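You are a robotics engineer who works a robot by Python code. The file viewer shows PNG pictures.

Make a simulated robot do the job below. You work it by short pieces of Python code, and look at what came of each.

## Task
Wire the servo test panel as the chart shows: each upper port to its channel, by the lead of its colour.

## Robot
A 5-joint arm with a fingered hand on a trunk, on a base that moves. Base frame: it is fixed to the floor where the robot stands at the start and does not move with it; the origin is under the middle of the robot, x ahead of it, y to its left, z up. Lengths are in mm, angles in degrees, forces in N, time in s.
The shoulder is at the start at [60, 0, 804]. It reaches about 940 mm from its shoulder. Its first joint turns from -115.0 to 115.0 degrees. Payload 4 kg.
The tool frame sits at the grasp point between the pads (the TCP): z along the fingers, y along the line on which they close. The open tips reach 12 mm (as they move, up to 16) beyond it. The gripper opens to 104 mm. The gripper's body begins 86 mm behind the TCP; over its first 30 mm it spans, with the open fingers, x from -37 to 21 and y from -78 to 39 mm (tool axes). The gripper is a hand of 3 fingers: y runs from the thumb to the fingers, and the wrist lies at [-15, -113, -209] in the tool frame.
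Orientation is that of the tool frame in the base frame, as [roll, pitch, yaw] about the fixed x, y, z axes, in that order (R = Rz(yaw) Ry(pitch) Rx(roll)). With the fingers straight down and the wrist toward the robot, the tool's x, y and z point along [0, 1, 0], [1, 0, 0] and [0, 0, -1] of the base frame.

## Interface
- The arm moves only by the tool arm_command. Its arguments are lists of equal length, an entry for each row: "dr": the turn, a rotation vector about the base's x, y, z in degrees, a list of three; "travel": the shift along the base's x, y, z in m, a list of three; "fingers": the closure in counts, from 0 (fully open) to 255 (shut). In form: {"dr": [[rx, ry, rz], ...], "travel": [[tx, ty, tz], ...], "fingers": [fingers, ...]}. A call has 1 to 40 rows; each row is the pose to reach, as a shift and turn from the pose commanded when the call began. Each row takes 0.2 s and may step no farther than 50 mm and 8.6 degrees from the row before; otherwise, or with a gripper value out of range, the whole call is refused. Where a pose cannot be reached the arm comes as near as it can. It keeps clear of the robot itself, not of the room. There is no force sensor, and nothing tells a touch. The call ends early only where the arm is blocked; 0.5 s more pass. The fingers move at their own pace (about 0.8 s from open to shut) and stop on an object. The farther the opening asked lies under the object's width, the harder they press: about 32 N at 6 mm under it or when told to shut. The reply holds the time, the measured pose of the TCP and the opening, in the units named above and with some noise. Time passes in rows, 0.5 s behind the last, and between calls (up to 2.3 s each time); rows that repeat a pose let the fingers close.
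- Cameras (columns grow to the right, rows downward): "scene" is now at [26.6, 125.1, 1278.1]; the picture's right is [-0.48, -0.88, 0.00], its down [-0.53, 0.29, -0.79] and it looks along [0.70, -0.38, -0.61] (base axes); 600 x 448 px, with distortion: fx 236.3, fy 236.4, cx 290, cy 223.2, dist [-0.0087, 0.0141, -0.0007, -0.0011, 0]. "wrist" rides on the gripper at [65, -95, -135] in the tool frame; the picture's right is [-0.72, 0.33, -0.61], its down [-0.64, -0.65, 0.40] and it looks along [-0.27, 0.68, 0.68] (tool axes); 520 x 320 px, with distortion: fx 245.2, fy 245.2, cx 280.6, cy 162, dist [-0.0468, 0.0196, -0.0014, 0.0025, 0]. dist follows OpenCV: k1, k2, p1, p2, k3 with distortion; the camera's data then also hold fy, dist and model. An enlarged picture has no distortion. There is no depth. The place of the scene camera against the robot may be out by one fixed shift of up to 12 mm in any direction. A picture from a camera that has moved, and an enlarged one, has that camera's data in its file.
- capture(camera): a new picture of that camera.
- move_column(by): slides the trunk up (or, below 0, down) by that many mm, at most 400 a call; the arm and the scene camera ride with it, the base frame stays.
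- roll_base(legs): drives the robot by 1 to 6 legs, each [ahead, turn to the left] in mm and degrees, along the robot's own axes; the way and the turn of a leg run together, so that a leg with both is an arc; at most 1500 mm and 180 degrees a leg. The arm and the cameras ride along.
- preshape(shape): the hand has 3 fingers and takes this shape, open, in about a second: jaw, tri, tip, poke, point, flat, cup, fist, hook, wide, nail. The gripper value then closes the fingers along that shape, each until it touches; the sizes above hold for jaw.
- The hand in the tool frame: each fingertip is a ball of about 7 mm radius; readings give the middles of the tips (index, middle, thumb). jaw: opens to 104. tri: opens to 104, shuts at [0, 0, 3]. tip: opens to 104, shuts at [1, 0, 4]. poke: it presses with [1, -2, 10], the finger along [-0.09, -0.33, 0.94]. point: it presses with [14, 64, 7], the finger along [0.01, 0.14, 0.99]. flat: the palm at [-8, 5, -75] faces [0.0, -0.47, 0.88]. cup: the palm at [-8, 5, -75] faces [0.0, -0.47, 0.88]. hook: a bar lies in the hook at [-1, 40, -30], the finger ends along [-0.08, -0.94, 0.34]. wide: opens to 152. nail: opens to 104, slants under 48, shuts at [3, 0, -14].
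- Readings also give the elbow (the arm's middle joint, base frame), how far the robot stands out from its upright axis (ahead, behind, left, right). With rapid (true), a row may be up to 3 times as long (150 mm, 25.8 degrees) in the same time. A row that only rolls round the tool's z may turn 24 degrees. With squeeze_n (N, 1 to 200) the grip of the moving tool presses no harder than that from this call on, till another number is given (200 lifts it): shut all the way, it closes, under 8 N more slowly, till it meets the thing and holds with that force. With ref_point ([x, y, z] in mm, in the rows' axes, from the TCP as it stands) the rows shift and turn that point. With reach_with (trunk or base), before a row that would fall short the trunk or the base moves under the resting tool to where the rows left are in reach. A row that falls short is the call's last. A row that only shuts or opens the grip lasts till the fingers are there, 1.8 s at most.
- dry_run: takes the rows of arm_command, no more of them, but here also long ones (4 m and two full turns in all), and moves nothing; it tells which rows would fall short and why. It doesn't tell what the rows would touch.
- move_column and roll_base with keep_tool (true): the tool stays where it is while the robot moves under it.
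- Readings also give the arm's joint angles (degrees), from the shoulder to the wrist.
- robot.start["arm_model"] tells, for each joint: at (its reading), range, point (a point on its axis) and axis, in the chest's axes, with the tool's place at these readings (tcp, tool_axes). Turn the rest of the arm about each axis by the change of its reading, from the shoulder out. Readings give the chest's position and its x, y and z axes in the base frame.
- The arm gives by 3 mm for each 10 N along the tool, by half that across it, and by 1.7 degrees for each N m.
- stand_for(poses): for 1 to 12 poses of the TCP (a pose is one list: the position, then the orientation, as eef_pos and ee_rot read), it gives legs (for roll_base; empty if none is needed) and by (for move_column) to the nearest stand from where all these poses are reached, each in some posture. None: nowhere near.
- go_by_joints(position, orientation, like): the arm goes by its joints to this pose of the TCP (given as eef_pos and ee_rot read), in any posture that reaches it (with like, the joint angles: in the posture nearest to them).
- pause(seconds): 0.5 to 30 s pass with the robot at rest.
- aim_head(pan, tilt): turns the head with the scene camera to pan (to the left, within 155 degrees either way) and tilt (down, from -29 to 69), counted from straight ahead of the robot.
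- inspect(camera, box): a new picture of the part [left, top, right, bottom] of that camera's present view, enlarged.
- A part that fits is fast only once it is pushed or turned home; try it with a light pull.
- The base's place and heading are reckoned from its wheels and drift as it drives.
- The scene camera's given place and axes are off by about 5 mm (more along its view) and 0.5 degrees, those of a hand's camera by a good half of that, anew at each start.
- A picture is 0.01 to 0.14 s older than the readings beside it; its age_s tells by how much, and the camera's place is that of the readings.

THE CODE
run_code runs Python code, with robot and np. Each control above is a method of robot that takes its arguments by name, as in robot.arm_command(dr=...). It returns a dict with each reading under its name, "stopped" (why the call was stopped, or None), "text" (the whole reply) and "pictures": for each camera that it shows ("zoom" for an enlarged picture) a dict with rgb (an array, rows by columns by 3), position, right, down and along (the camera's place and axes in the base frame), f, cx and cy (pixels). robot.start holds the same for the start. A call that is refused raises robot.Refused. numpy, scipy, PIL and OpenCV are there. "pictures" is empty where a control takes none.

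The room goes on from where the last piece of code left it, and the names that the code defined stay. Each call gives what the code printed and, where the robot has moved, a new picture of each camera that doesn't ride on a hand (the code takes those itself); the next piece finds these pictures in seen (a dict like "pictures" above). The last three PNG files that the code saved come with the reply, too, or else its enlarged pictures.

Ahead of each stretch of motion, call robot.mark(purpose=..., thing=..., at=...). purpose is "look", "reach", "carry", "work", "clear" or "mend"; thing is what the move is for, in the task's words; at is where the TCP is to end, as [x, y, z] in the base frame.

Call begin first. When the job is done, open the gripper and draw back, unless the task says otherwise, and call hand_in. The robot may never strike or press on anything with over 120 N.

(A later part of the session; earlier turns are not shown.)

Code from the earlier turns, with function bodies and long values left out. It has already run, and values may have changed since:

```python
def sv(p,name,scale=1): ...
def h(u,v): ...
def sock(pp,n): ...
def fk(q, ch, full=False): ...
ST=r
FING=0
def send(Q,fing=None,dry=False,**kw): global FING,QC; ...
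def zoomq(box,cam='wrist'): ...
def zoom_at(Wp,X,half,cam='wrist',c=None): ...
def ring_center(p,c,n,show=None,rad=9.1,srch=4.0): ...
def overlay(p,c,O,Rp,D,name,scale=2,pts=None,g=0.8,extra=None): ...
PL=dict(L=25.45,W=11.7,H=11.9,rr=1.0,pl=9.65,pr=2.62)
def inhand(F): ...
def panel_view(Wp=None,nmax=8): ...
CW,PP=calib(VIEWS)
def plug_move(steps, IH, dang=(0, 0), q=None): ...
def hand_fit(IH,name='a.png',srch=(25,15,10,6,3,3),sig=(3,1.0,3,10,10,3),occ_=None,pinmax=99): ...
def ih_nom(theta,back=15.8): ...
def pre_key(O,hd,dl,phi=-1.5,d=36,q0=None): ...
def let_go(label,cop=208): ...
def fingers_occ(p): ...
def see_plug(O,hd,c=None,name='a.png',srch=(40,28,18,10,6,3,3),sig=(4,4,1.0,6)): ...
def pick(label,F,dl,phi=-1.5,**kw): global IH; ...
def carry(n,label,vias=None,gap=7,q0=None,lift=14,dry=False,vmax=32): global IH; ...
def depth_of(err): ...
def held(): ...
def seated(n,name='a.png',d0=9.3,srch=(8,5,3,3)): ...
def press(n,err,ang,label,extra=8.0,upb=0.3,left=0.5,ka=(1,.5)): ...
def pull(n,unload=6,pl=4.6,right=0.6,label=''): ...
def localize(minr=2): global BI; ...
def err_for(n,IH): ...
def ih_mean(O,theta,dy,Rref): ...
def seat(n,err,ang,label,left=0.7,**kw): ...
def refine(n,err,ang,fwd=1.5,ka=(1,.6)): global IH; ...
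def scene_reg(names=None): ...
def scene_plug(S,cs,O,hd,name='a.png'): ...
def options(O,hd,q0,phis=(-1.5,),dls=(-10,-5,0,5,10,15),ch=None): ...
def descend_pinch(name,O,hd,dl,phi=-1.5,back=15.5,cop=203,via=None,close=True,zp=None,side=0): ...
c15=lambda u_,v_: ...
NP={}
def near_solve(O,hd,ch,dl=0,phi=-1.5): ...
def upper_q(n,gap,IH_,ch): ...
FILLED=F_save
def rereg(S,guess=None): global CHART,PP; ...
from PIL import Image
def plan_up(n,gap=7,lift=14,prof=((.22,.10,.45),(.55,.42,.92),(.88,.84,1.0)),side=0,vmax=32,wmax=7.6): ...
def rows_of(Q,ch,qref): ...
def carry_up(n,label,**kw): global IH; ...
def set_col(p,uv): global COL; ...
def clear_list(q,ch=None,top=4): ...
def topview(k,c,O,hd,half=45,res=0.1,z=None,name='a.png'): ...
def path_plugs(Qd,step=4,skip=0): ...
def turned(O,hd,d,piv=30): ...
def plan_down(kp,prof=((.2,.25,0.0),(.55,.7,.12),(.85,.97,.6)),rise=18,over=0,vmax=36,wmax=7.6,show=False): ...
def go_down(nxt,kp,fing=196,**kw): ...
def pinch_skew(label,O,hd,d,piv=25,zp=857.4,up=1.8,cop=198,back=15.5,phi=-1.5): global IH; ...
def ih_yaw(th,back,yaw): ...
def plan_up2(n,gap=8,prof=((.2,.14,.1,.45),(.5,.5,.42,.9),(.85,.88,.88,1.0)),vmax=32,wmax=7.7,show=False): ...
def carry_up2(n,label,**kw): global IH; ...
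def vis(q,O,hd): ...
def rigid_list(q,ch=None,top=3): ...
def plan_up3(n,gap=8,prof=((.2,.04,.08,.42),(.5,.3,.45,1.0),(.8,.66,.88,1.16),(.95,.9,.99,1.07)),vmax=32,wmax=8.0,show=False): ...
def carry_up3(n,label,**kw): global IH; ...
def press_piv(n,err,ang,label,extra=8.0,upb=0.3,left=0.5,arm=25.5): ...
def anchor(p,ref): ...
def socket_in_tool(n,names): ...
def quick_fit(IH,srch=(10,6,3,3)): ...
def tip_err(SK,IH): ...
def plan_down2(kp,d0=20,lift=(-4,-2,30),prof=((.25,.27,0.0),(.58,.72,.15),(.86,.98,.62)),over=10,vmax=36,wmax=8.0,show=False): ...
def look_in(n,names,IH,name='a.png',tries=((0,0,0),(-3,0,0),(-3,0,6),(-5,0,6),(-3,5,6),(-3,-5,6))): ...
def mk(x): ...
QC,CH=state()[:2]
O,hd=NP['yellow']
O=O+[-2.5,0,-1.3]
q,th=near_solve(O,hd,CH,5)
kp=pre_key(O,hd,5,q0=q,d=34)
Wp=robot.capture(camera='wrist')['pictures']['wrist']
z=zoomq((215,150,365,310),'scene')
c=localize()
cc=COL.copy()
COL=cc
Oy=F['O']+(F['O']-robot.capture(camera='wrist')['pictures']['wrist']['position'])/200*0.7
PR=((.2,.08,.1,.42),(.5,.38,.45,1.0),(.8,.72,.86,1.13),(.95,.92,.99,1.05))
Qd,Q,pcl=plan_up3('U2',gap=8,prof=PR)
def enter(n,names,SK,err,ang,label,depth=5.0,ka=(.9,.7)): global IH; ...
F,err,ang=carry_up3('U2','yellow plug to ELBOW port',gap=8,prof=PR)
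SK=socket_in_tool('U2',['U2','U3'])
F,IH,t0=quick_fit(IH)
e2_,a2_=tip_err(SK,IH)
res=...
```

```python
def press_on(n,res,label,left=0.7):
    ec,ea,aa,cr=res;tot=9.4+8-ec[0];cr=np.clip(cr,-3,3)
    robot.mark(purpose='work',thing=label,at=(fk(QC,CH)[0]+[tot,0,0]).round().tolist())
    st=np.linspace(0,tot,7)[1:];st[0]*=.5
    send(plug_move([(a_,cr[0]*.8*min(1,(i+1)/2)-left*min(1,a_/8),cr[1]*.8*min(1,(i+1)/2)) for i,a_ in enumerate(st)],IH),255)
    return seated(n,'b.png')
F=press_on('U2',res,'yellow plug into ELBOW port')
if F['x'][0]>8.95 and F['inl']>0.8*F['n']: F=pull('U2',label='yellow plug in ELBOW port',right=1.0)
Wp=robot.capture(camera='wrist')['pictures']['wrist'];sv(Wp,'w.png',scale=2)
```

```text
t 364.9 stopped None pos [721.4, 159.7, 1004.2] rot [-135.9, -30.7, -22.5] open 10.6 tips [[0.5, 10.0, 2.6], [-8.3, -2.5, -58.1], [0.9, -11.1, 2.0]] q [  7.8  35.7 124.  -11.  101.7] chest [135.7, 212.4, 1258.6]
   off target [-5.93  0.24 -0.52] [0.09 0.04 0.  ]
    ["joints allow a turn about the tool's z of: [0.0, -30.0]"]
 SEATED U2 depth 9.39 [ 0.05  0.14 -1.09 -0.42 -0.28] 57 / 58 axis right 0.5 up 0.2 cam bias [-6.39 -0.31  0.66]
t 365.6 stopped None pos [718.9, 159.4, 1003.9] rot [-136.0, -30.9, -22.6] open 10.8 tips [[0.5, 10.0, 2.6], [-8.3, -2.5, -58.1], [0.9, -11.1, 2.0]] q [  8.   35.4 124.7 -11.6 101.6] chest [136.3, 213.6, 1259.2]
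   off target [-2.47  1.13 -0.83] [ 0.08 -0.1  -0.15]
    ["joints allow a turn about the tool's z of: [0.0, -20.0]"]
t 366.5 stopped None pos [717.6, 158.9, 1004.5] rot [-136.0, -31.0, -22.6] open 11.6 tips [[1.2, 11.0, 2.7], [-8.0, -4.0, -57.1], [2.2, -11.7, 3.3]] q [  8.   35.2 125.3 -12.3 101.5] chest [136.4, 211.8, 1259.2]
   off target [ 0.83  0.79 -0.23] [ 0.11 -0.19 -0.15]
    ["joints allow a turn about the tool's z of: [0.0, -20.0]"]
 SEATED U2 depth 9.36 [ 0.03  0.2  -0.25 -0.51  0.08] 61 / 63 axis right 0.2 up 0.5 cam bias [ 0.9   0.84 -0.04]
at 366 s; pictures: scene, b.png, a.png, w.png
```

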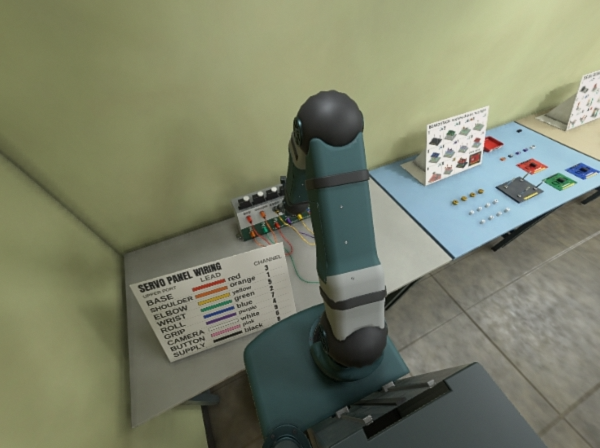

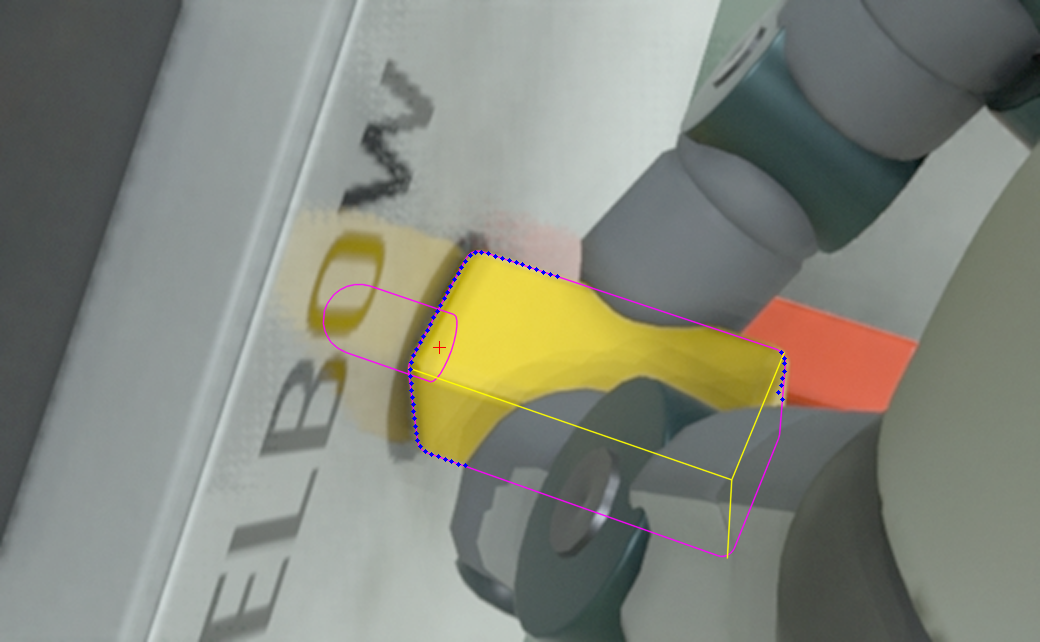

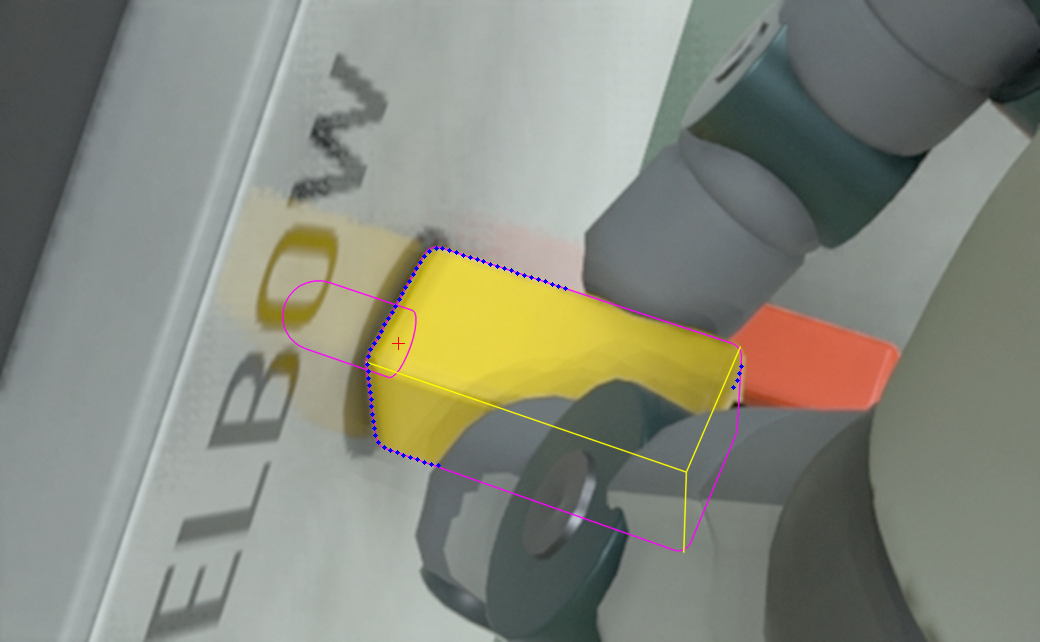

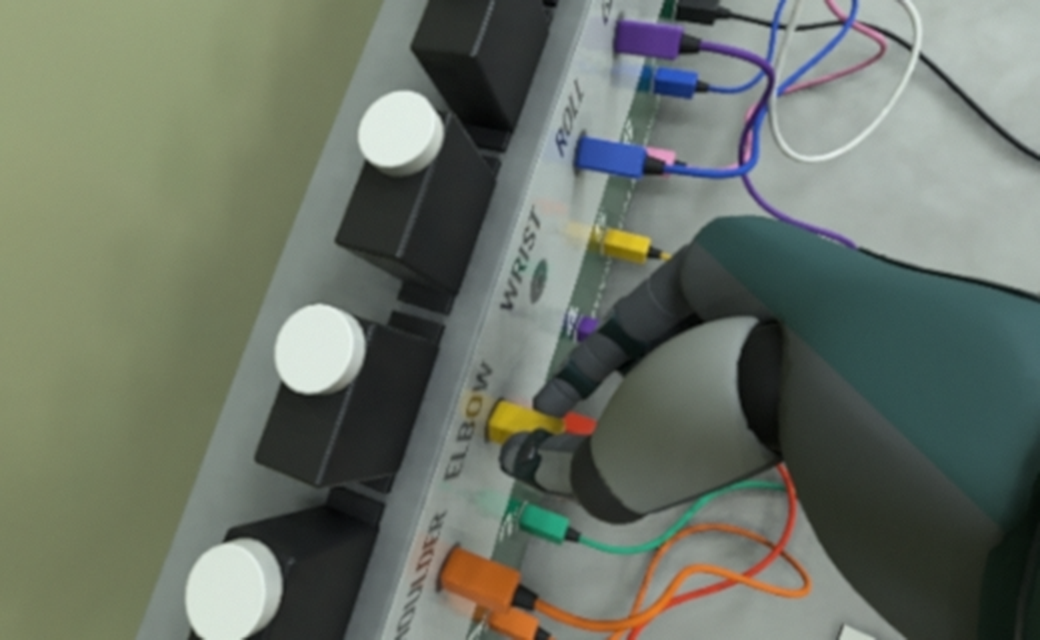

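```python
FILLED.add('U2');COL=None
print('SK-sock',SK-sock(PP,'U2'))
for nm in (['U3'],['U3','U1','U4','U2'],['U3','U1','U4','U5']):
    print(socket_in_tool('U3',nm)-sock(PP,'U3'))
O,hd=NP['green'];O=O+[-3,0,-1.3];print(O,hd)
q,th=near_solve(O,hd,CH,2);kp=pre_key(O,hd,2,q0=q,d=34);print(th,q)
Qd,Q,pcl=plan_down2(kp,d0=22,lift=(-5,-3,20),prof=((.25,.22,0.0),(.58,.66,.15),(.86,.97,.62)),over=0,show=True)
```

```text
SK-sock [ 0.36 -0.16  0.63]
 rings ['U3'] [ 0.41  0.45  0.04 -0.    0.   -0.  ]
[-0.4  -0.35  0.06]
 rings ['U3', 'U1', 'U4', 'U2'] [0.18 0.57 0.73 0.01 0.   0.01]
[-0.64 -0.24  0.75]
 rings ['U3', 'U1', 'U4', 'U5'] [0.2  0.58 0.73 0.   0.   0.02]
[-0.62 -0.22  0.75]
[373.72  68.16 855.4 ] -161.76227485690305
47.63082986090611 [  24.73   71.86   98.07   68.59 -119.99]
33 rows {'chart': (88.4, 'wrist'), 'panel': (11.7, 'tipI'), 'table': (32.2, 'tipT'), 'plugs': (-3.5, 'tipT')} later (28.4, 'tipI', 'U2', 18)
[  8.96  33.39 126.98 -11.89 101.19] [ 708.  151. 1012.] [ 563.  145. 1201.] (20.4, 'tipI') [(4.0, 'tipT', 'U2'), (5.6, 'tipI', 'U2')]
[  9.51  31.8  128.09 -11.41 101.18] [ 703.  147. 1019.] [ 558.  142. 1208.] (25.8, 'tipI') [(13.1, 'tipT', 'U2'), (13.2, 'tipI', 'U2')]
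[  9.84  29.56 128.01  -8.11  98.78] [ 701.  145. 1030.] [ 560.  140. 1223.] (28.3, 'tipI') [(21.5, 'tipI', 'U2'), (24.5, 'tipT', 'U2')]
[ 10.18  27.99 127.1   -3.98  94.75] [ 699.  144. 1038.] [ 565.  136. 1236.] (30.1, 'tipI') [(28.4, 'tipI', 'U2'), (32.6, 'tipT', 'U2')]
[ 10.94  26.98 125.47   1.87  86.86] [ 692.  141. 1042.] [ 573.  130. 1248.] (36.9, 'tipI') [(35.1, 'tipI', 'U2'), (38.2, 'tipT', 'U2')]
[ 11.62  26.37 123.79   7.36  79.01] [ 684.  138. 1044.] [ 580.  123. 1258.] (44.7, 'tipI') [(40.1, 'tipI', 'U2'), (42.9, 'tipT', 'U2')]
[ 13.33  26.44 118.51  22.09  55.68] [ 656.  130. 1047.] [ 602.  105. 1278.] (60.8, 'mcp') [(53.1, 'tipI', 'U2'), (58.1, 'tipT', 'U2')]
[ 14.8   28.45 113.68  34.37  32.49] [ 623.  121. 1047.] [ 622.   89. 1283.] (64.9, 'mcp') [(69.1, 'pip', 'U4'), (69.4, 'tipI', 'U2')]
[ 16.52  31.29 111.13  43.63   9.07] [ 581.  109. 1041.] [ 629.   72. 1272.] (77.9, 'palm') [(74.2, 'prox', 'U4'), (74.4, 'prox', 'U4')]
[ 18.36  34.76 110.42  50.46 -14.42] [ 536.   96. 1031.] [ 628.   57. 1247.] (102.6, 'palm') [(78.1, 'mcp', 'U4'), (81.5, 'mcp', 'U4')]
[ 19.96  38.97 110.19  55.94 -37.64] [ 495.   85. 1017.] [ 622.   46. 1215.] (128.2, 'wrist') [(88.7, 'palm', 'U4'), (98.6, 'mcp', 'U4')]
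[ 22.57  44.83 110.7   59.31 -61.47] [450.  73. 991.] [ 606.   31. 1167.] (123.5, 'fore') [(115.8, 'palm', 'U4'), (118.8, 'palm', 'U4')]
[ 24.81  52.74 108.58  63.05 -84.87] [419.  65. 956.] [ 594.   17. 1111.] (115.5, 'fore') [(101.7, 'wrist', 'U4'), (101.8, 'wrist', 'U4')]
[  25.37   62.19  102.37   68.9  -107.13] [409.  62. 916.] [ 598.   10. 1053.] (103.7, 'fore') [(57.8, 'fore', 'U5'), (70.7, 'wrist', 'U4')]
[  25.72   68.54   97.07   73.03 -119.85] [407.  61. 888.] [ 602.    5. 1015.] (99.5, 'fore') [(32.9, 'fore', 'U5'), (59.5, 'wrist', 'U5')]
at 366 s; pictures: 1229_zoom.png, 1230_zoom.png, 1231_zoom.png
```

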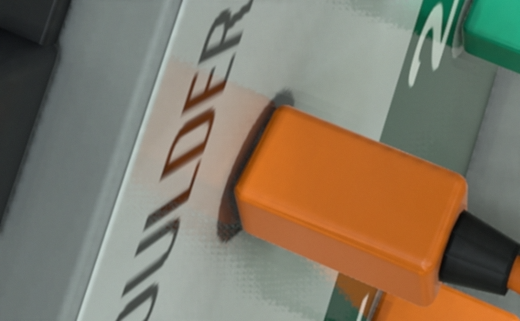

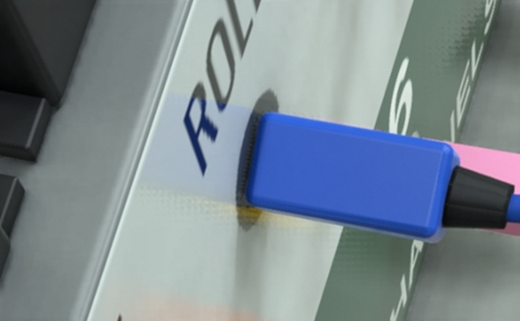

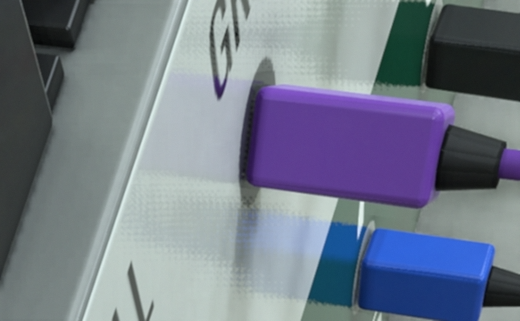

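```python
let_go('yellow plug in ELBOW port')
robot.mark(purpose='reach',thing='green lead, loose plug',at=kp[:3].round().tolist())
r=send(Q,[FING]*3+[196]*(len(Q)-3))
F=see_plug(O,hd)
for i in range(2): F=see_plug(F['O'],F['x'][3])
Wp=robot.capture(camera='wrist')['pictures']['wrist'];sv(Wp,'w.png',scale=2)
options(F['O'],F['x'][3],QC,dls=(-2,0,2,4,6))
z=zoomq((215,150,365,310),'scene');sv(z,'c.png',scale=2)
```

```text
t 367.9 stopped None pos [716.5, 157.9, 1002.5] rot [-136.0, -30.9, -22.8] open 20.1 tips [[-0.3, 16.9, 3.1], [-8.2, -3.8, -51.1], [1.5, -17.0, 2.8]] q [  8.1  35.2 125.5 -12.3 101.5] chest [136.0, 211.6, 1259.2]
   off target [-0.27 -0.21 -2.23] [ 0.14 -0.1  -0.35]
    ["joints allow a turn about the tool's z of: [0.0, -20.0]"]
t 375.0 stopped None pos [406.7, 61.9, 888.9] rot [177.6, -47.9, -159.1] open 24.1 tips [[0.4, 18.7, 4.3], [-8.9, -3.8, -46.9], [0.5, -20.5, 3.0]] q [  25.8   68.6   97.1   73.1 -119.7] chest [136.0, 211.6, 1259.2]
   off target [-0.46  0.63  0.47] [ 0.06  0.15 -0.04]
    ["joints allow a turn about the tool's z of: [0.0, 0.0]"]
 no rings; BI [-0.65  0.33  0.16]
 plug [ 371.9    68.56  856.35 -161.91] [0.33 0.22 0.46 0.17] 88 / 100 moved [-1.82  0.39]
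 no rings; BI [-0.46  0.42  0.38]
 plug [ 372.     68.71  856.42 -161.87] [0.35 0.24 0.49 0.17] 89 / 103 moved [0.1  0.15]
 no rings; BI [-0.37  0.47  0.48]
 plug [ 372.09   68.73  856.53 -161.84] [0.35 0.23 0.49 0.17] 91 / 105 moved [0.09 0.02]
 phi -1.5 -2:58 0:52 2:48 4:43 6:40
at 375 s; pictures: scene, a.png, w.png, c.png
```

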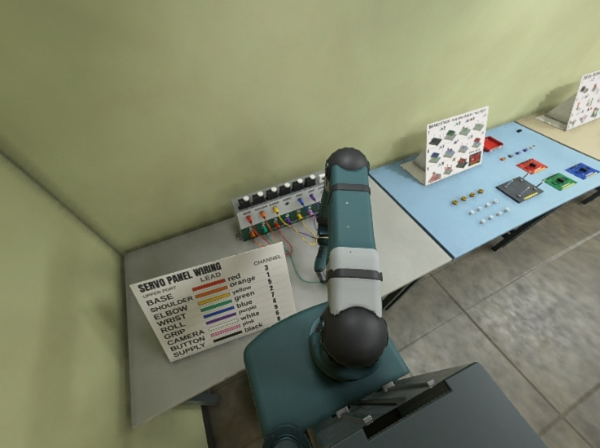

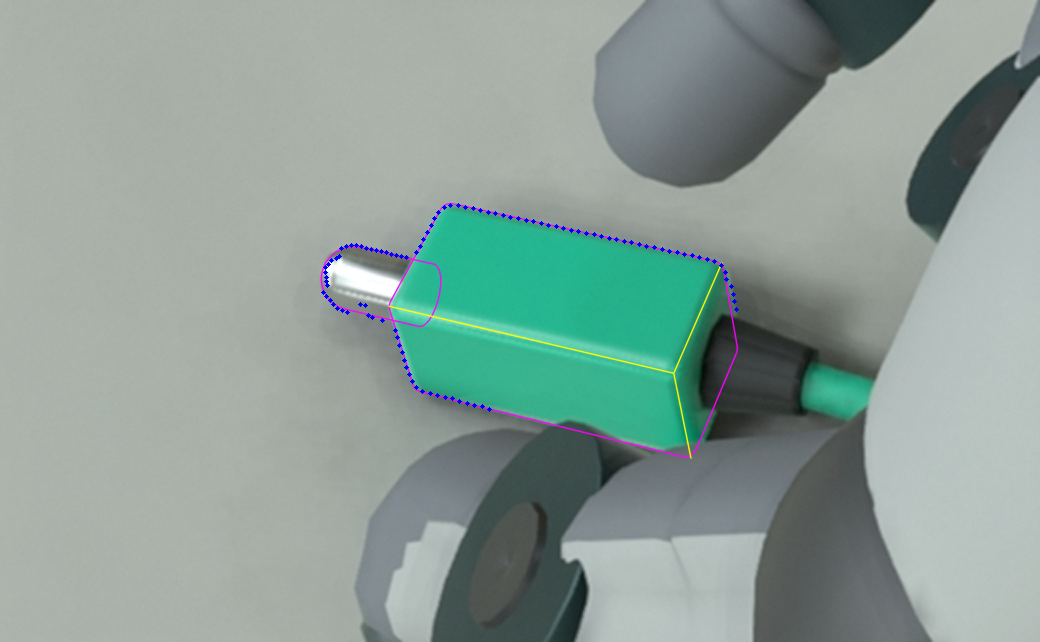

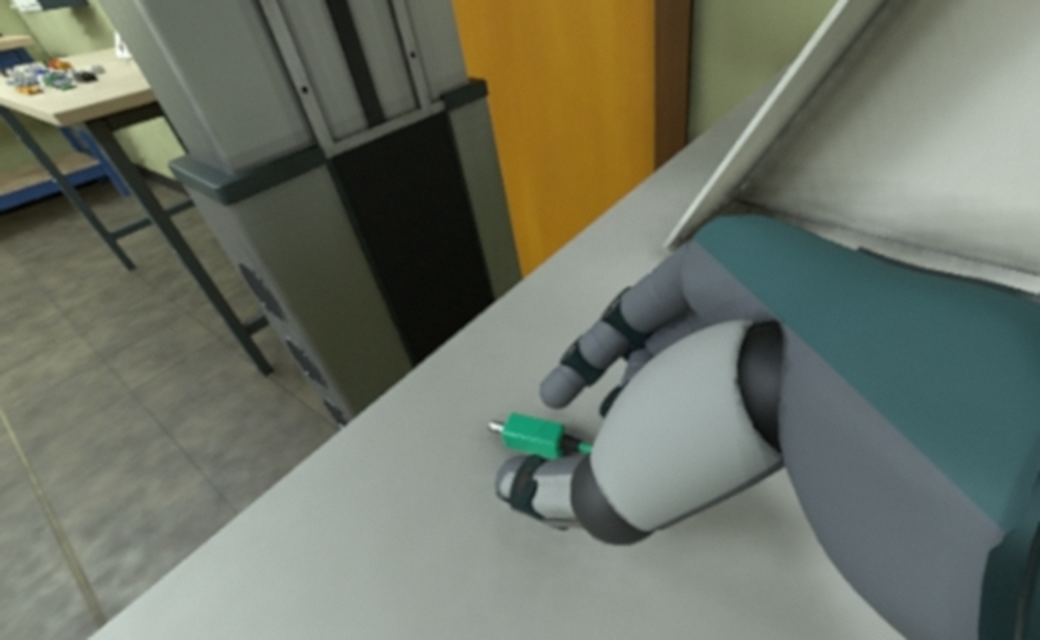

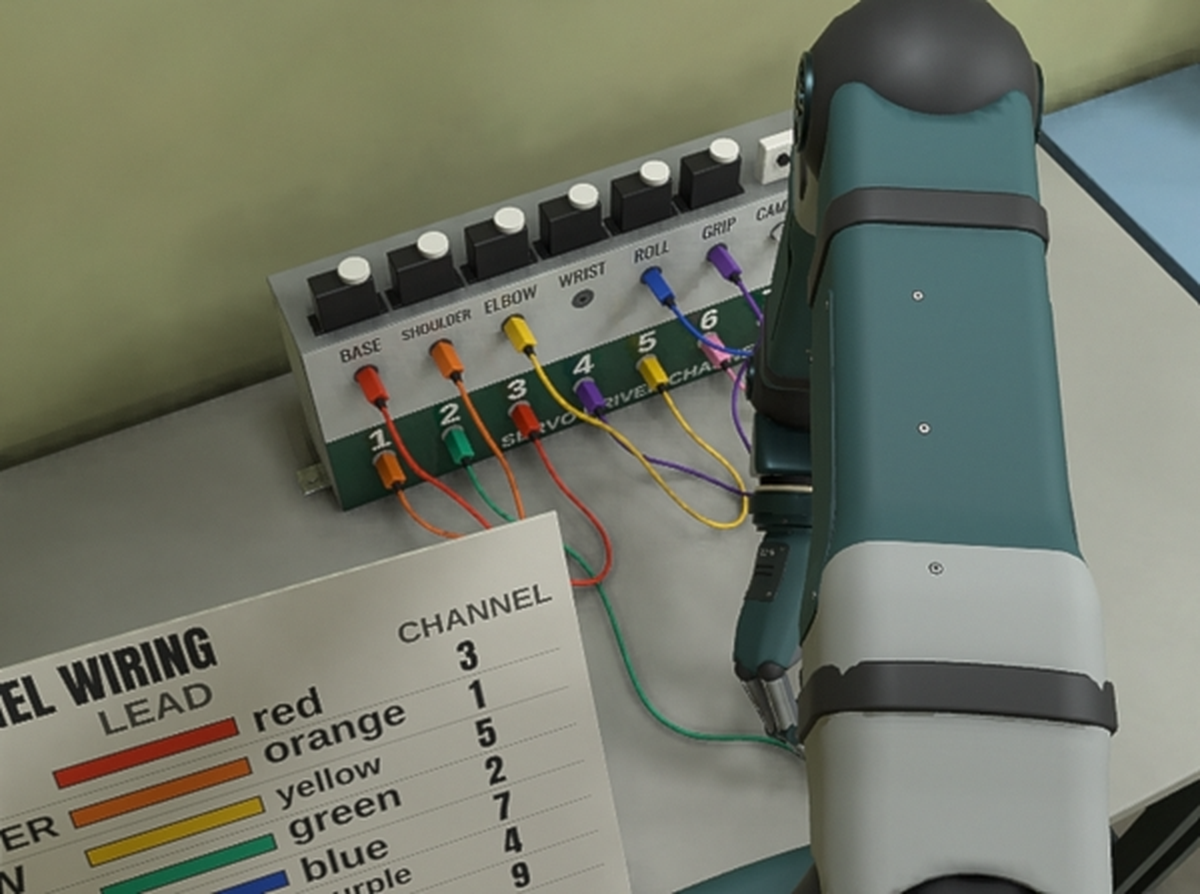

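```python
set_col(F['pic'],h(570,280))
F2=pinch_skew('green lead, loose plug',F['O'],F['x'][3],1.2,piv=16,zp=857.5,up=0.3,cop=202,back=17.2)
PR=((.2,.06,.1,.42),(.5,.36,.5,1.0),(.8,.7,1.0,1.15),(.95,.91,1.03,1.06))
Qd,Q,pcl=plan_up3('U3',gap=8,prof=PR,show=True)
```

```text
colour [-45.82  12.06]
theta 50.1 {'chart': (103.9, 'mcp'), 'panel': (99.5, 'fore'), 'table': (2.7, 'tipT'), 'plugs': (60.9, 'fore')} (32.9, 'fore', 'U5', 0)
t 377.9 stopped None pos [391.0, 75.7, 859.2] rot [177.8, -50.1, -159.0] open 19.0 tips [[1.2, 12.4, 2.4], [-7.8, -2.8, -58.1], [1.7, -12.4, 2.2]] q [  24.5   73.3   96.3   70.5 -117.9] chest [137.1, 212.3, 1259.6]
   off target [-0.64  1.1   0.72] [-0.11  0.03 -0.05]
    ["joints allow a turn about the tool's z of: [0.0, 0.0]"]
 fit d [ 0.98 -1.54  0.24  2.46  1.7  -3.88] sd [0.36 0.47 0.63 1.02 0.51 0.42] 64 / 77 | in hand O [ 9.68  2.54 18.98] axis [0.62 0.07 0.78] theta 51.8 tips [[-17.6, -10.9, 4.1], [-19.1, 13.9, 3.5]]
held True
32 rows {'chart': (73.1, 'fore'), 'panel': (29.9, 'tipI'), 'table': (-1.3, 'tipT'), 'plugs': (17.2, 'pip')} (12.1, 'pip', 'U4', 196) [ 14.2   38.7  132.   -35.04 100.46]
[  24.51   71.91   97.32   71.   -117.98] [392.  75. 868.] [591.  21. 988.] (103.0, 'mcp') (109.6, 'fore') [(39.9, 'fore', 'U4')]
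[ 23.76  63.11 104.95  63.55 -99.99] [398.  76. 901.] [ 586.   29. 1041.] (96.2, 'mcp') (113.9, 'fore') [(58.5, 'fore', 'U4')]
[ 23.84  56.62 110.43  54.18 -78.31] [408.  77. 915.] [ 577.   33. 1078.] (105.9, 'mcp') (126.8, 'fore') [(88.4, 'fore', 'U4')]
[ 23.78  47.97 115.57  47.26 -56.52] [429.  80. 944.] [ 572.   36. 1130.] (111.7, 'cam') (140.5, 'fore') [(114.5, 'wrist', 'U4')]
[ 22.94  38.9  118.86  42.34 -34.17] [463.  83. 978.] [ 572.   42. 1186.] (91.5, 'cam') (160.4, 'wrist') [(101.2, 'palm', 'U4')]
[ 22.15  31.64 121.63  36.13 -11.82] [ 500.   88. 1003.] [ 567.   51. 1229.] (96.3, 'cam') (141.4, 'palm') [(93.5, 'palm', 'U4')]
[ 21.4   26.39 125.79  26.54  10.53] [ 534.   93. 1015.] [ 550.   63. 1251.] (111.9, 'cam') (136.2, 'palm') [(88.8, 'mcp', 'U4')]
[ 20.06  22.74 130.56  14.5   33.33] [ 570.  100. 1024.] [ 531.   81. 1258.] (117.8, 'palm') (128.1, 'mcp') [(82.9, 'pip', 'U4')]
[ 18.42  22.62 134.56  -0.39  56.33] [ 608.  104. 1027.] [ 514.   97. 1246.] (112.7, 'palm') (116.4, 'pip') [(69.8, 'midI', 'U4')]
[ 16.45  28.45 135.88 -18.61  79.44] [ 652.  105. 1019.] [ 508.  112. 1209.] (98.2, 'wrist') (76.7, 'tipI') [(42.9, 'midI', 'U4')]
[ 14.38  37.73 132.57 -33.85  98.81] [ 698.  105. 1005.] [ 519.  121. 1162.] (74.0, 'fore') (31.8, 'tipI') [(9.6, 'pip', 'U4')]
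[ 14.2   38.7  132.   -35.04 100.46] [ 702.  104. 1004.] [ 520.  121. 1157.] (71.8, 'fore') (27.3, 'tipI') [(6.6, 'pip', 'U4')]
at 378 s; pictures: scene, a.png
```

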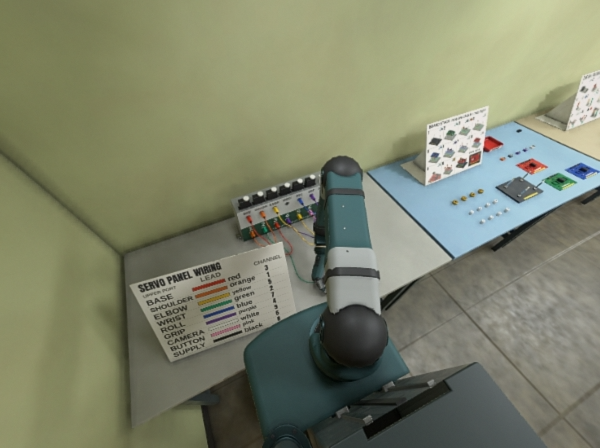

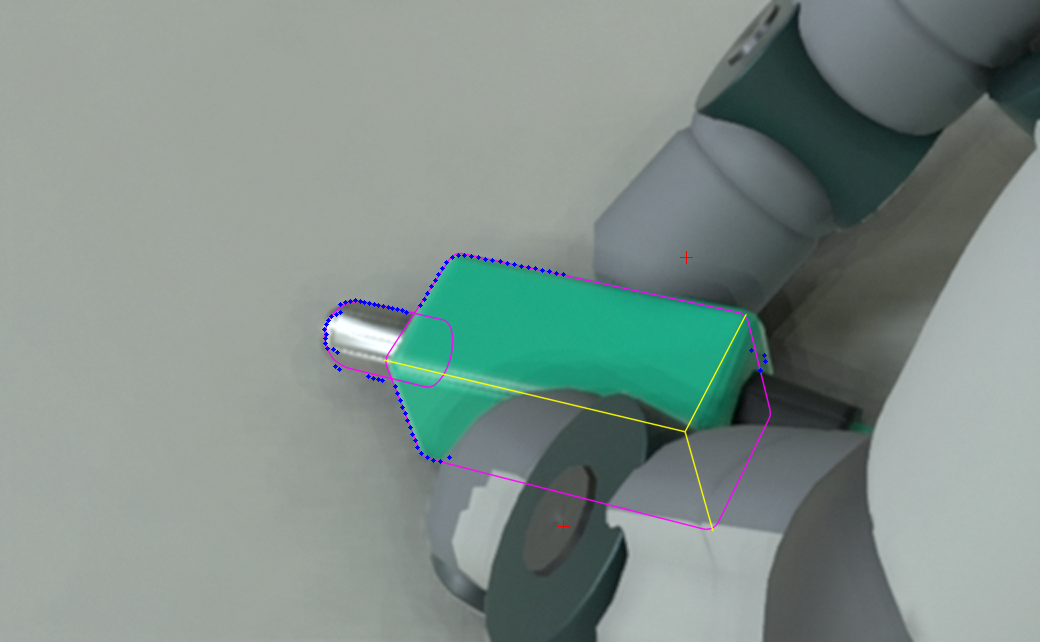

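```python
GC=COL.copy();COL=None
F2=hand_fit(ih_nom(50.5,17),srch=(25,15,10,6,3,3),sig=(3,2,2,3,2,5));IH=inhand(F2)
IH=ih_mean(IH[0]+[-.2,0,.4],50.5,0.02,IH[1])
F,err,ang=carry_up3('U3','green plug to WRIST port',gap=9,prof=PR)
NM=['U3','U1','U2','U4','U5']
SK=socket_in_tool('U3',NM);F,IH,t0=quick_fit(IH);e2_,a2_=tip_err(SK,IH);print(e2_,a2_,F['inl'],F['n'],SK-sock(PP,'U3'))
overlay(F['pic'],CW,F['O'],F['R'],PL,'a.png',pts=F['pts'])
```

```text
fit d [-0.16 -0.19  2.2   0.35 -0.02 -2.83] sd [0.32 0.46 0.61 0.96 0.66 0.55] 68 / 78 | in hand O [10.58  0.93 16.48] axis [0.64 0.05 0.77] theta 50.5 tips [[-16.2, -12.3, 1.8], [-17.3, 12.5, 2.2]]
32 rows {'chart': (79.1, 'fore'), 'panel': (30.1, 'tipI'), 'table': (-1.3, 'tipT'), 'plugs': (17.7, 'pip')} (11.4, 'pip', 'U4', 196) [ 14.08  37.77 130.87 -29.79 102.67]
t 385.0 stopped None pos [701.9, 105.3, 1001.8] rot [-132.2, -39.8, -32.0] open 10.9 tips [[0.9, 11.1, 3.7], [-8.2, -3.0, -59.2], [3.1, -13.1, 3.3]] q [ 14.1  37.9 130.9 -29.9 102.7] chest [137.2, 212.3, 1259.5]
   off target [-0.74  0.69 -0.37] [ 0.03  0.14 -0.08]
    ["joints allow a turn about the tool's z of: [0.0, -30.0]"]
 fit d [ 1.18  0.36 -1.4   0.73 -0.66 -2.39] sd [0.28 0.38 0.52 0.96 0.47 0.39] 82 / 85 | in hand O [10.17  1.21 18.56] axis [0.64 0.06 0.76] theta 49.9 tips [[-16.7, -10.9, 2.7], [-17.1, 13.4, 4.2]]
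 rings ['U3'] shift [-0.04 -1.01 -0.07  0.   -0.    0.  ] 
 TIP along -8.70 right -0.04 up -2.54 | axis right 2.3 up -0.9
 rings ['U3', 'U2', 'U4', 'U5'] [-0.82 -1.15  1.22 -0.03 -0.   -0.04]
[-7.94 -0.09 -3.82] [ 2.36 -0.8 ] 81 84 [ 0.48 -0.47  2.01]
at 385 s; pictures: scene, w.png, a.png
```

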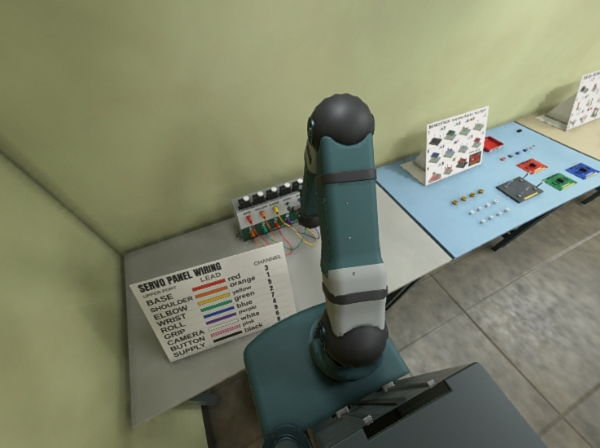

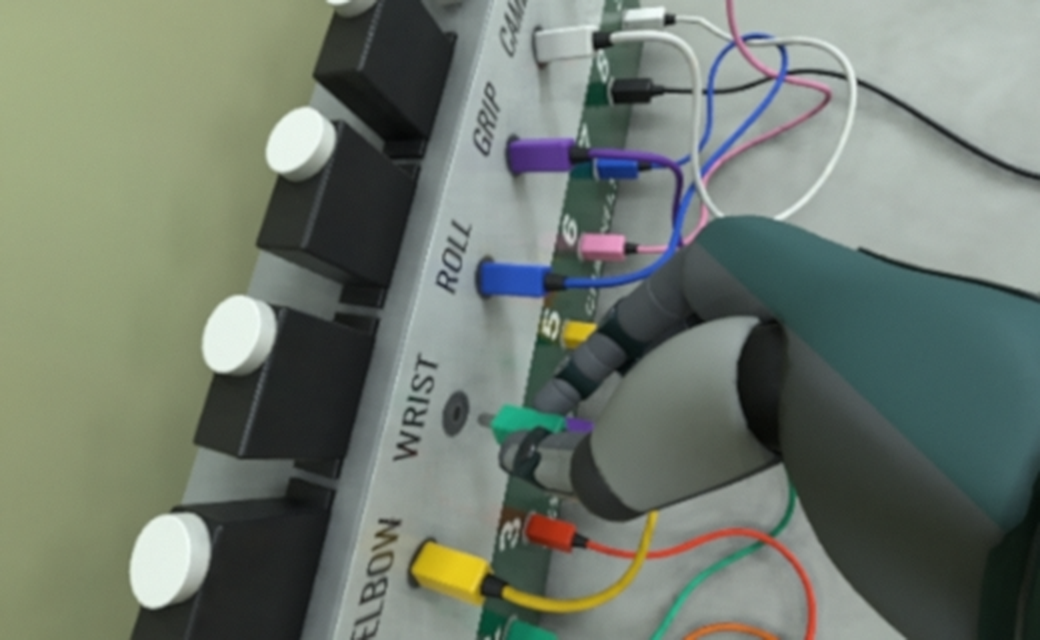

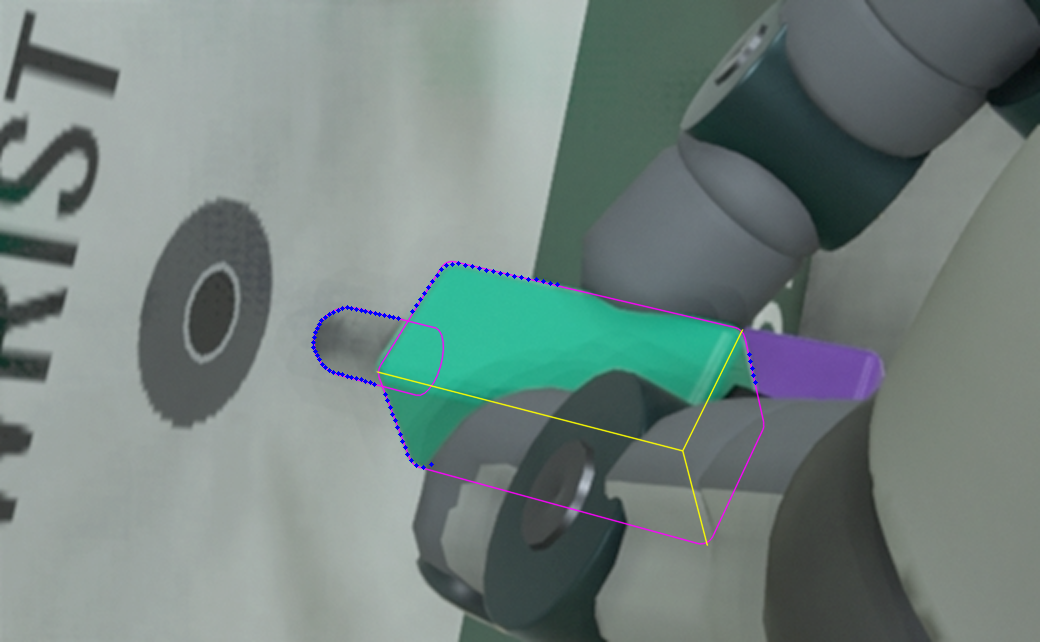

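```python
for nm in (['U3','U4'],['U3','U2'],['U3','U5'],['U3','U6'],['U2','U3','U4','U5','U6']):
    print(socket_in_tool('U3',nm)-sock(PP,'U3'))
res_=[]
for col in (None,GC):
    COL=col
    for g in (IH,ih_nom(50.5,17)):
        F_=hand_fit(g,name=None,srch=(20,12,8,5,3,3),sig=(3,2,3,6,8,8));print('   ',tip_err(SK,inhand(F_)));res_.append(F_)
COL=None
k=res_[0]['pic'];Image.fromarray(k['rgb']).crop((140,110,420,260)).resize((1400,750),Image.LANCZOS).save('b.png')
overlay(k,CW,res_[2]['O'],res_[2]['R'],PL,'a.png',pts=res_[2]['pts'])
```

```text
rings ['U3', 'U4'] [-0.86 -1.07  1.26  0.01 -0.   -0.01]
[ 0.4  -0.45  2.09]
 rings ['U3', 'U2'] [-0.72 -1.03  1.    0.02  0.   -0.04]
[ 0.57 -0.44  1.84]
 rings ['U3', 'U5'] [-0.88 -1.08  1.31  0.   -0.   -0.  ]
[ 0.37 -0.45  2.14]
 rings ['U3', 'U6'] [-0.89 -1.06  1.28  0.01  0.   -0.02]
[ 0.38 -0.45  2.12]
 rings ['U2', 'U3', 'U4', 'U5', 'U6'] [-0.82 -1.13  1.21 -0.02 -0.   -0.05]
[ 0.48 -0.47  2.01]
 fit d [ 0.04 -0.05 -0.06  0.11  0.01  0.06] sd [0.3  0.39 0.53 0.96 0.48 0.4 ] 82 / 85 | in hand O [10.14  1.27 18.65] axis [0.64 0.06 0.76] theta 49.8 tips [[-16.7, -10.8, 2.8], [-17.1, 13.5, 4.2]]
    (array([-7.9 , -0.1 , -3.89]), array([ 2.32, -0.78]))
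 fit d [ 1.21 -0.32  0.34  1.11 -0.73 -3.51] sd [0.28 0.39 0.53 0.95 0.47 0.39] 82 / 85 | in hand O [10.15  1.24 18.61] axis [0.64 0.06 0.76] theta 49.8 tips [[-16.7, -10.9, 2.8], [-17.1, 13.4, 4.2]]
    (array([-7.92, -0.09, -3.84]), array([ 2.35, -0.78]))
 fit d [ 0.03 -0.   -0.05 -0.09 -0.03 -0.06] sd [0.3  0.39 0.53 0.93 0.46 0.4 ] 82 / 85 | in hand O [10.14  1.25 18.63] axis [0.64 0.06 0.76] theta 49.8 tips [[-16.7, -10.9, 2.8], [-17.1, 13.4, 4.3]]
    (array([-7.91, -0.09, -3.87]), array([ 2.44, -0.81]))
 fit d [ 1.25 -0.34  0.29  1.   -0.71 -3.56] sd [0.28 0.4  0.53 0.93 0.47 0.39] 82 / 85 | in hand O [10.13  1.27 18.67] axis [0.64 0.06 0.76] theta 49.8 tips [[-16.7, -10.8, 2.8], [-17.1, 13.4, 4.3]]
    (array([-7.89, -0.1 , -3.91]), array([ 2.38, -0.82]))
at 385 s; pictures: b.png, a.png
```

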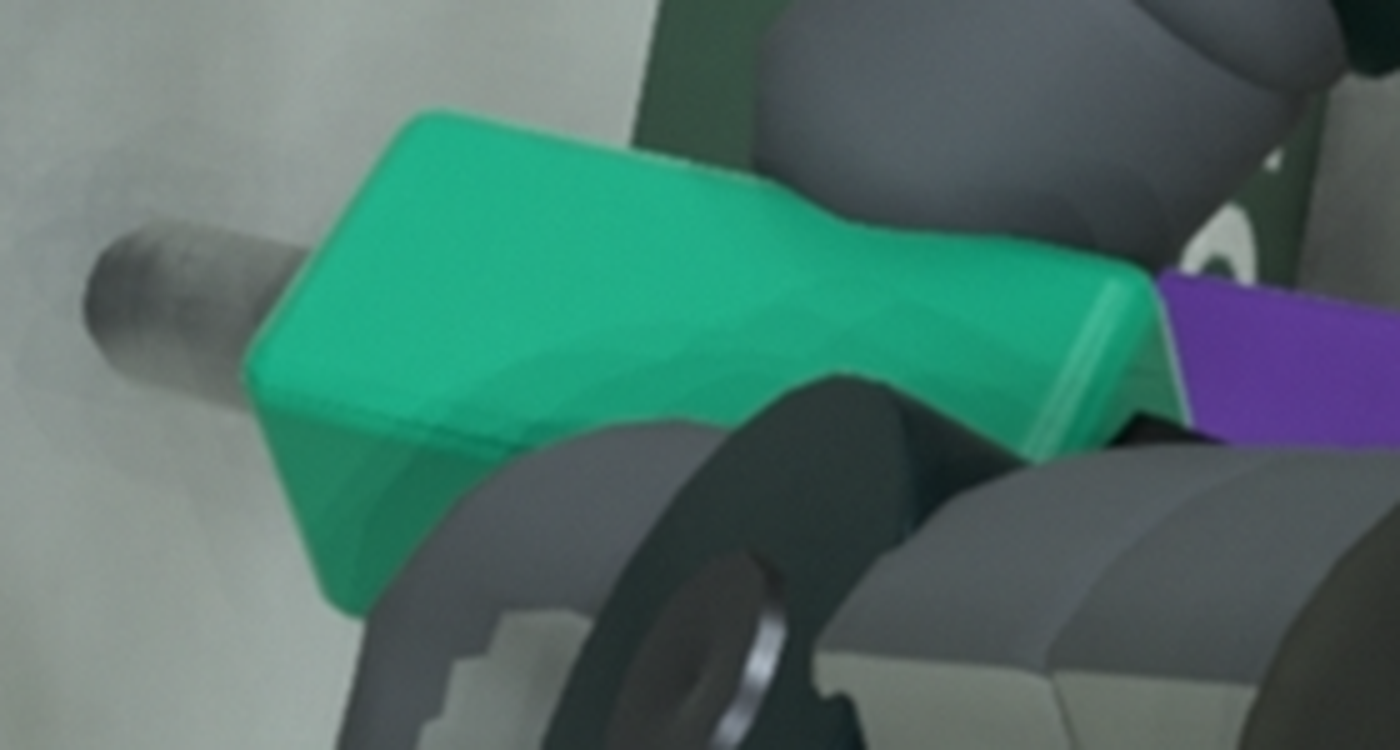

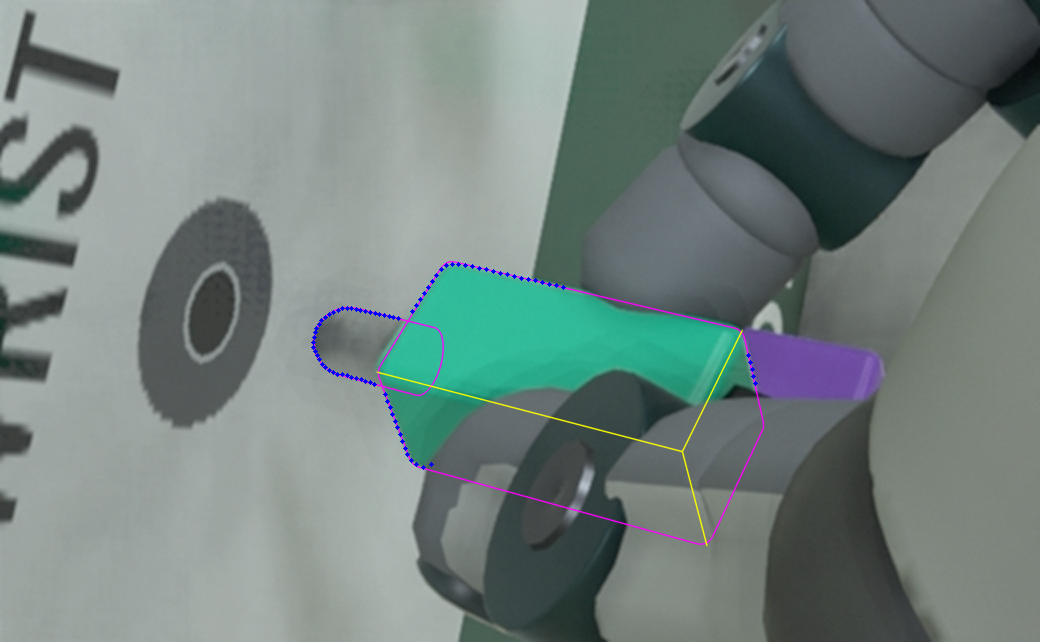

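```python
IH=inhand(res_[0]);em=np.array([-8.3,-0.1,-3.2]);am=np.array([2.35,-0.8])
qe=plug_move([(8.3+9.4+2,0,3.5)],IH,dang=(-am[0]*.8,0.6))[0];print(rigid_list(qe))
res=enter('U3',NM,SK,em,am,'green plug into WRIST port',ka=(.8,.7))
```

```text
[(3.9, 'pip', 'U4'), (8.0, 'prox', 'U4'), (10.3, 'midI', 'U4')]
t 386.5 stopped None pos [713.3, 103.5, 1005.9] rot [-133.4, -41.2, -29.4] open 11.8 tips [[0.9, 11.1, 3.7], [-8.2, -3.0, -59.2], [1.7, -11.7, 3.5]] q [ 13.9  38.2 129.1 -29.5 100.7] chest [136.8, 212.2, 1259.5]
   off target [-2.68 -0.58  0.45] [ 0.22 -0.02 -0.15]
    ["joints allow a turn about the tool's z of: [0.0, -20.0]"]
 rings ['U3', 'U2', 'U4', 'U5'] [ 0.43  0.11  1.24  0.03  0.   -0.09]
 in socket: tip [ 2.57 -0.16 -0.67] axis [-1.33 -4.5 ] 50 54 fingers in plug frame [[-15.7, -10.8, 2.3], [-17.1, 12.0, 2.4]]
 commanded [ 4.23 -0.5  -1.82] load offset [ 1.66 -0.34 -1.15] hand should shift (right, up) [-0.2  -0.66]
at 386 s; pictures: scene, a.png
```

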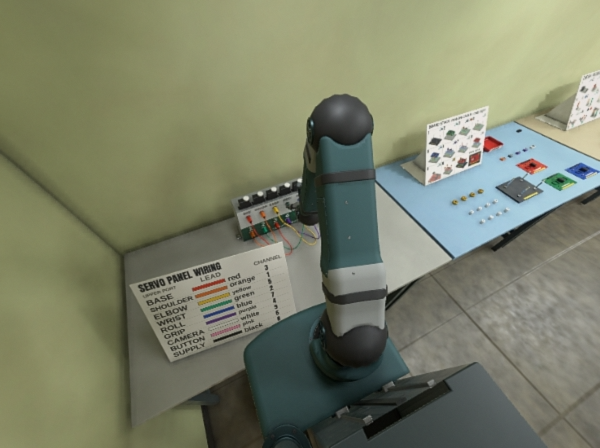

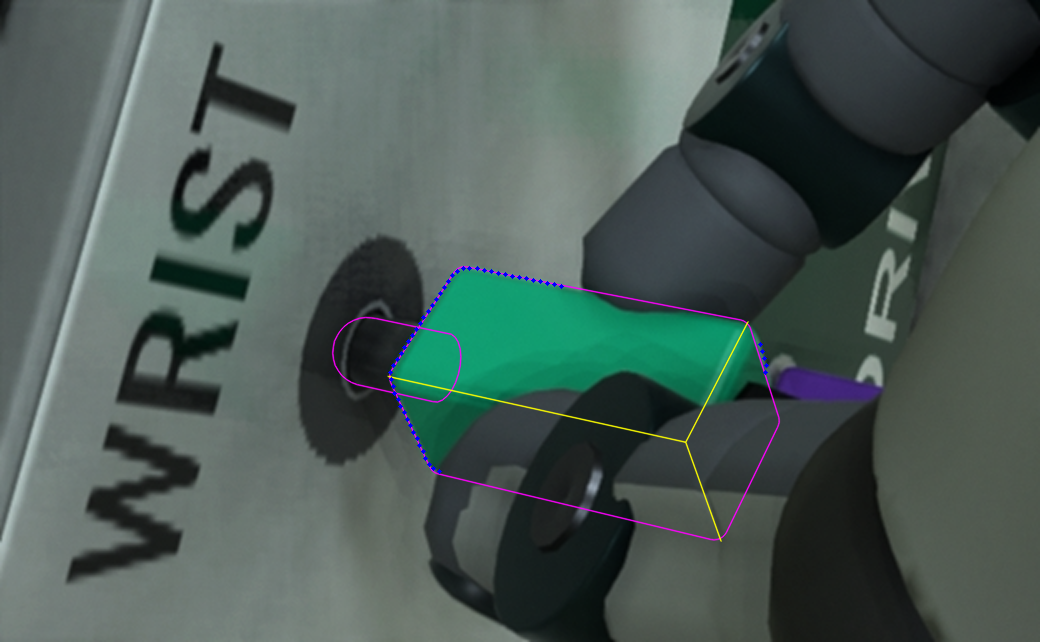

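```python
def seated2(n,names,name='a.png',srch=(8,5,3,3)):
    global panel_view
    pv=panel_view
    def pv2():
        Wp=robot.capture(camera='wrist')['pictures']['wrist'];obs=[]
        for m in names:
            z_=zoom_at(Wp,sock(PP,m),16)
            if z_ is None: continue
            rc=ring_center(z_,CW,m,srch=5)
            if rc is not None: obs.append((z_,m,*rc[0]))
        print(' rings',[o[1] for o in obs]);return obs
    panel_view=pv2
    try: return seated(n,name,srch=srch)
    finally: panel_view=pv
ec,ea,aa,cr=res
press_on('U3',(ec,ea,aa,np.array([-0.2,-1.3])),'green plug into WRIST port')
F=seated2('U3',NM,'b.png');print([l for l in ST['text'].split('\n') if l.startswith('chest ax')])
if F['x'][0]>8.9 and F['inl']>0.8*F['n']:
    pull('U3',label='green plug in WRIST port',right=1.0);F=seated2('U3',NM,'a.png')
Wp=robot.capture(camera='wrist')['pictures']['wrist'];sv(Wp,'w.png',scale=2)
```

```text
t 388.0 stopped None pos [722.7, 106.5, 1005.1] rot [-133.1, -40.7, -29.6] open 12.5 tips [[0.9, 11.1, 3.7], [-8.2, -3.0, -59.2], [1.5, -9.2, 1.8]] q [ 13.5  38.9 127.2 -27.8 101.2] chest [134.6, 212.5, 1259.9]
   off target [-6.41  1.12  0.71] [ 0.12  0.28 -0.12]
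    ["joints allow a turn about the tool's z of: [0.0, -20.0]"]
 SEATED U3 depth 9.17 [0.07 0.41 0.63 1.17 0.37] 46 / 51 axis right -1.0 up -0.7 cam bias [-6.87 -0.02  1.52]
 rings ['U3', 'U2', 'U4', 'U5']
 SEATED U3 depth 9.19 [0.01 0.36 0.61 1.32 0.54] 51 / 52 axis right -1.2 up -0.8 cam bias [-6.87 -0.02  1.52]
['chest axes: [[0.9998, -0.0208, 0.0015], [0.0208, 0.9998, 0.0004], [-0.0015, -0.0004, 1.0]]']
t 388.8 stopped None pos [721.7, 105.1, 1004.4] rot [-133.3, -41.0, -29.5] open 12.5 tips [[0.9, 11.1, 3.7], [-8.2, -3.0, -59.2], [2.5, -9.8, 2.1]] q [ 13.7  38.8 127.7 -28.4 101. ] chest [135.7, 212.9, 1259.0]
   off target [-1.45  0.92  0.  ] [ 0.15  0.11 -0.17]
    ["joints allow a turn about the tool's z of: [0.0, -20.0]"]
t 389.6 stopped None pos [718.3, 103.4, 1004.4] rot [-133.2, -41.2, -29.5] open 12.1 tips [[1.0, 11.8, 2.9], [-7.1, -3.2, -58.6], [2.3, -12.4, 2.7]] q [ 13.8  38.7 128.2 -29.1 100.9] chest [136.7, 212.1, 1259.9]
   off target [-0.25 -0.63 -0.  ] [ 0.28 -0.1  -0.12]
    ["joints allow a turn about the tool's z of: [0.0, -20.0]"]
 SEATED U3 depth 9.22 [0.09 0.27 0.15 0.41 0.11] 53 / 56 axis right -0.3 up -0.3 cam bias [ 0.84 -0.72 -1.25]
 rings ['U3', 'U2', 'U4', 'U5']
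 SEATED U3 depth 9.22 [0.06 0.3  0.13 0.35 0.22] 54 / 57 axis right -0.4 up -0.2 cam bias [ 0.84 -0.72 -1.25]
at 390 s; pictures: scene, b.png, a.png, w.png
```

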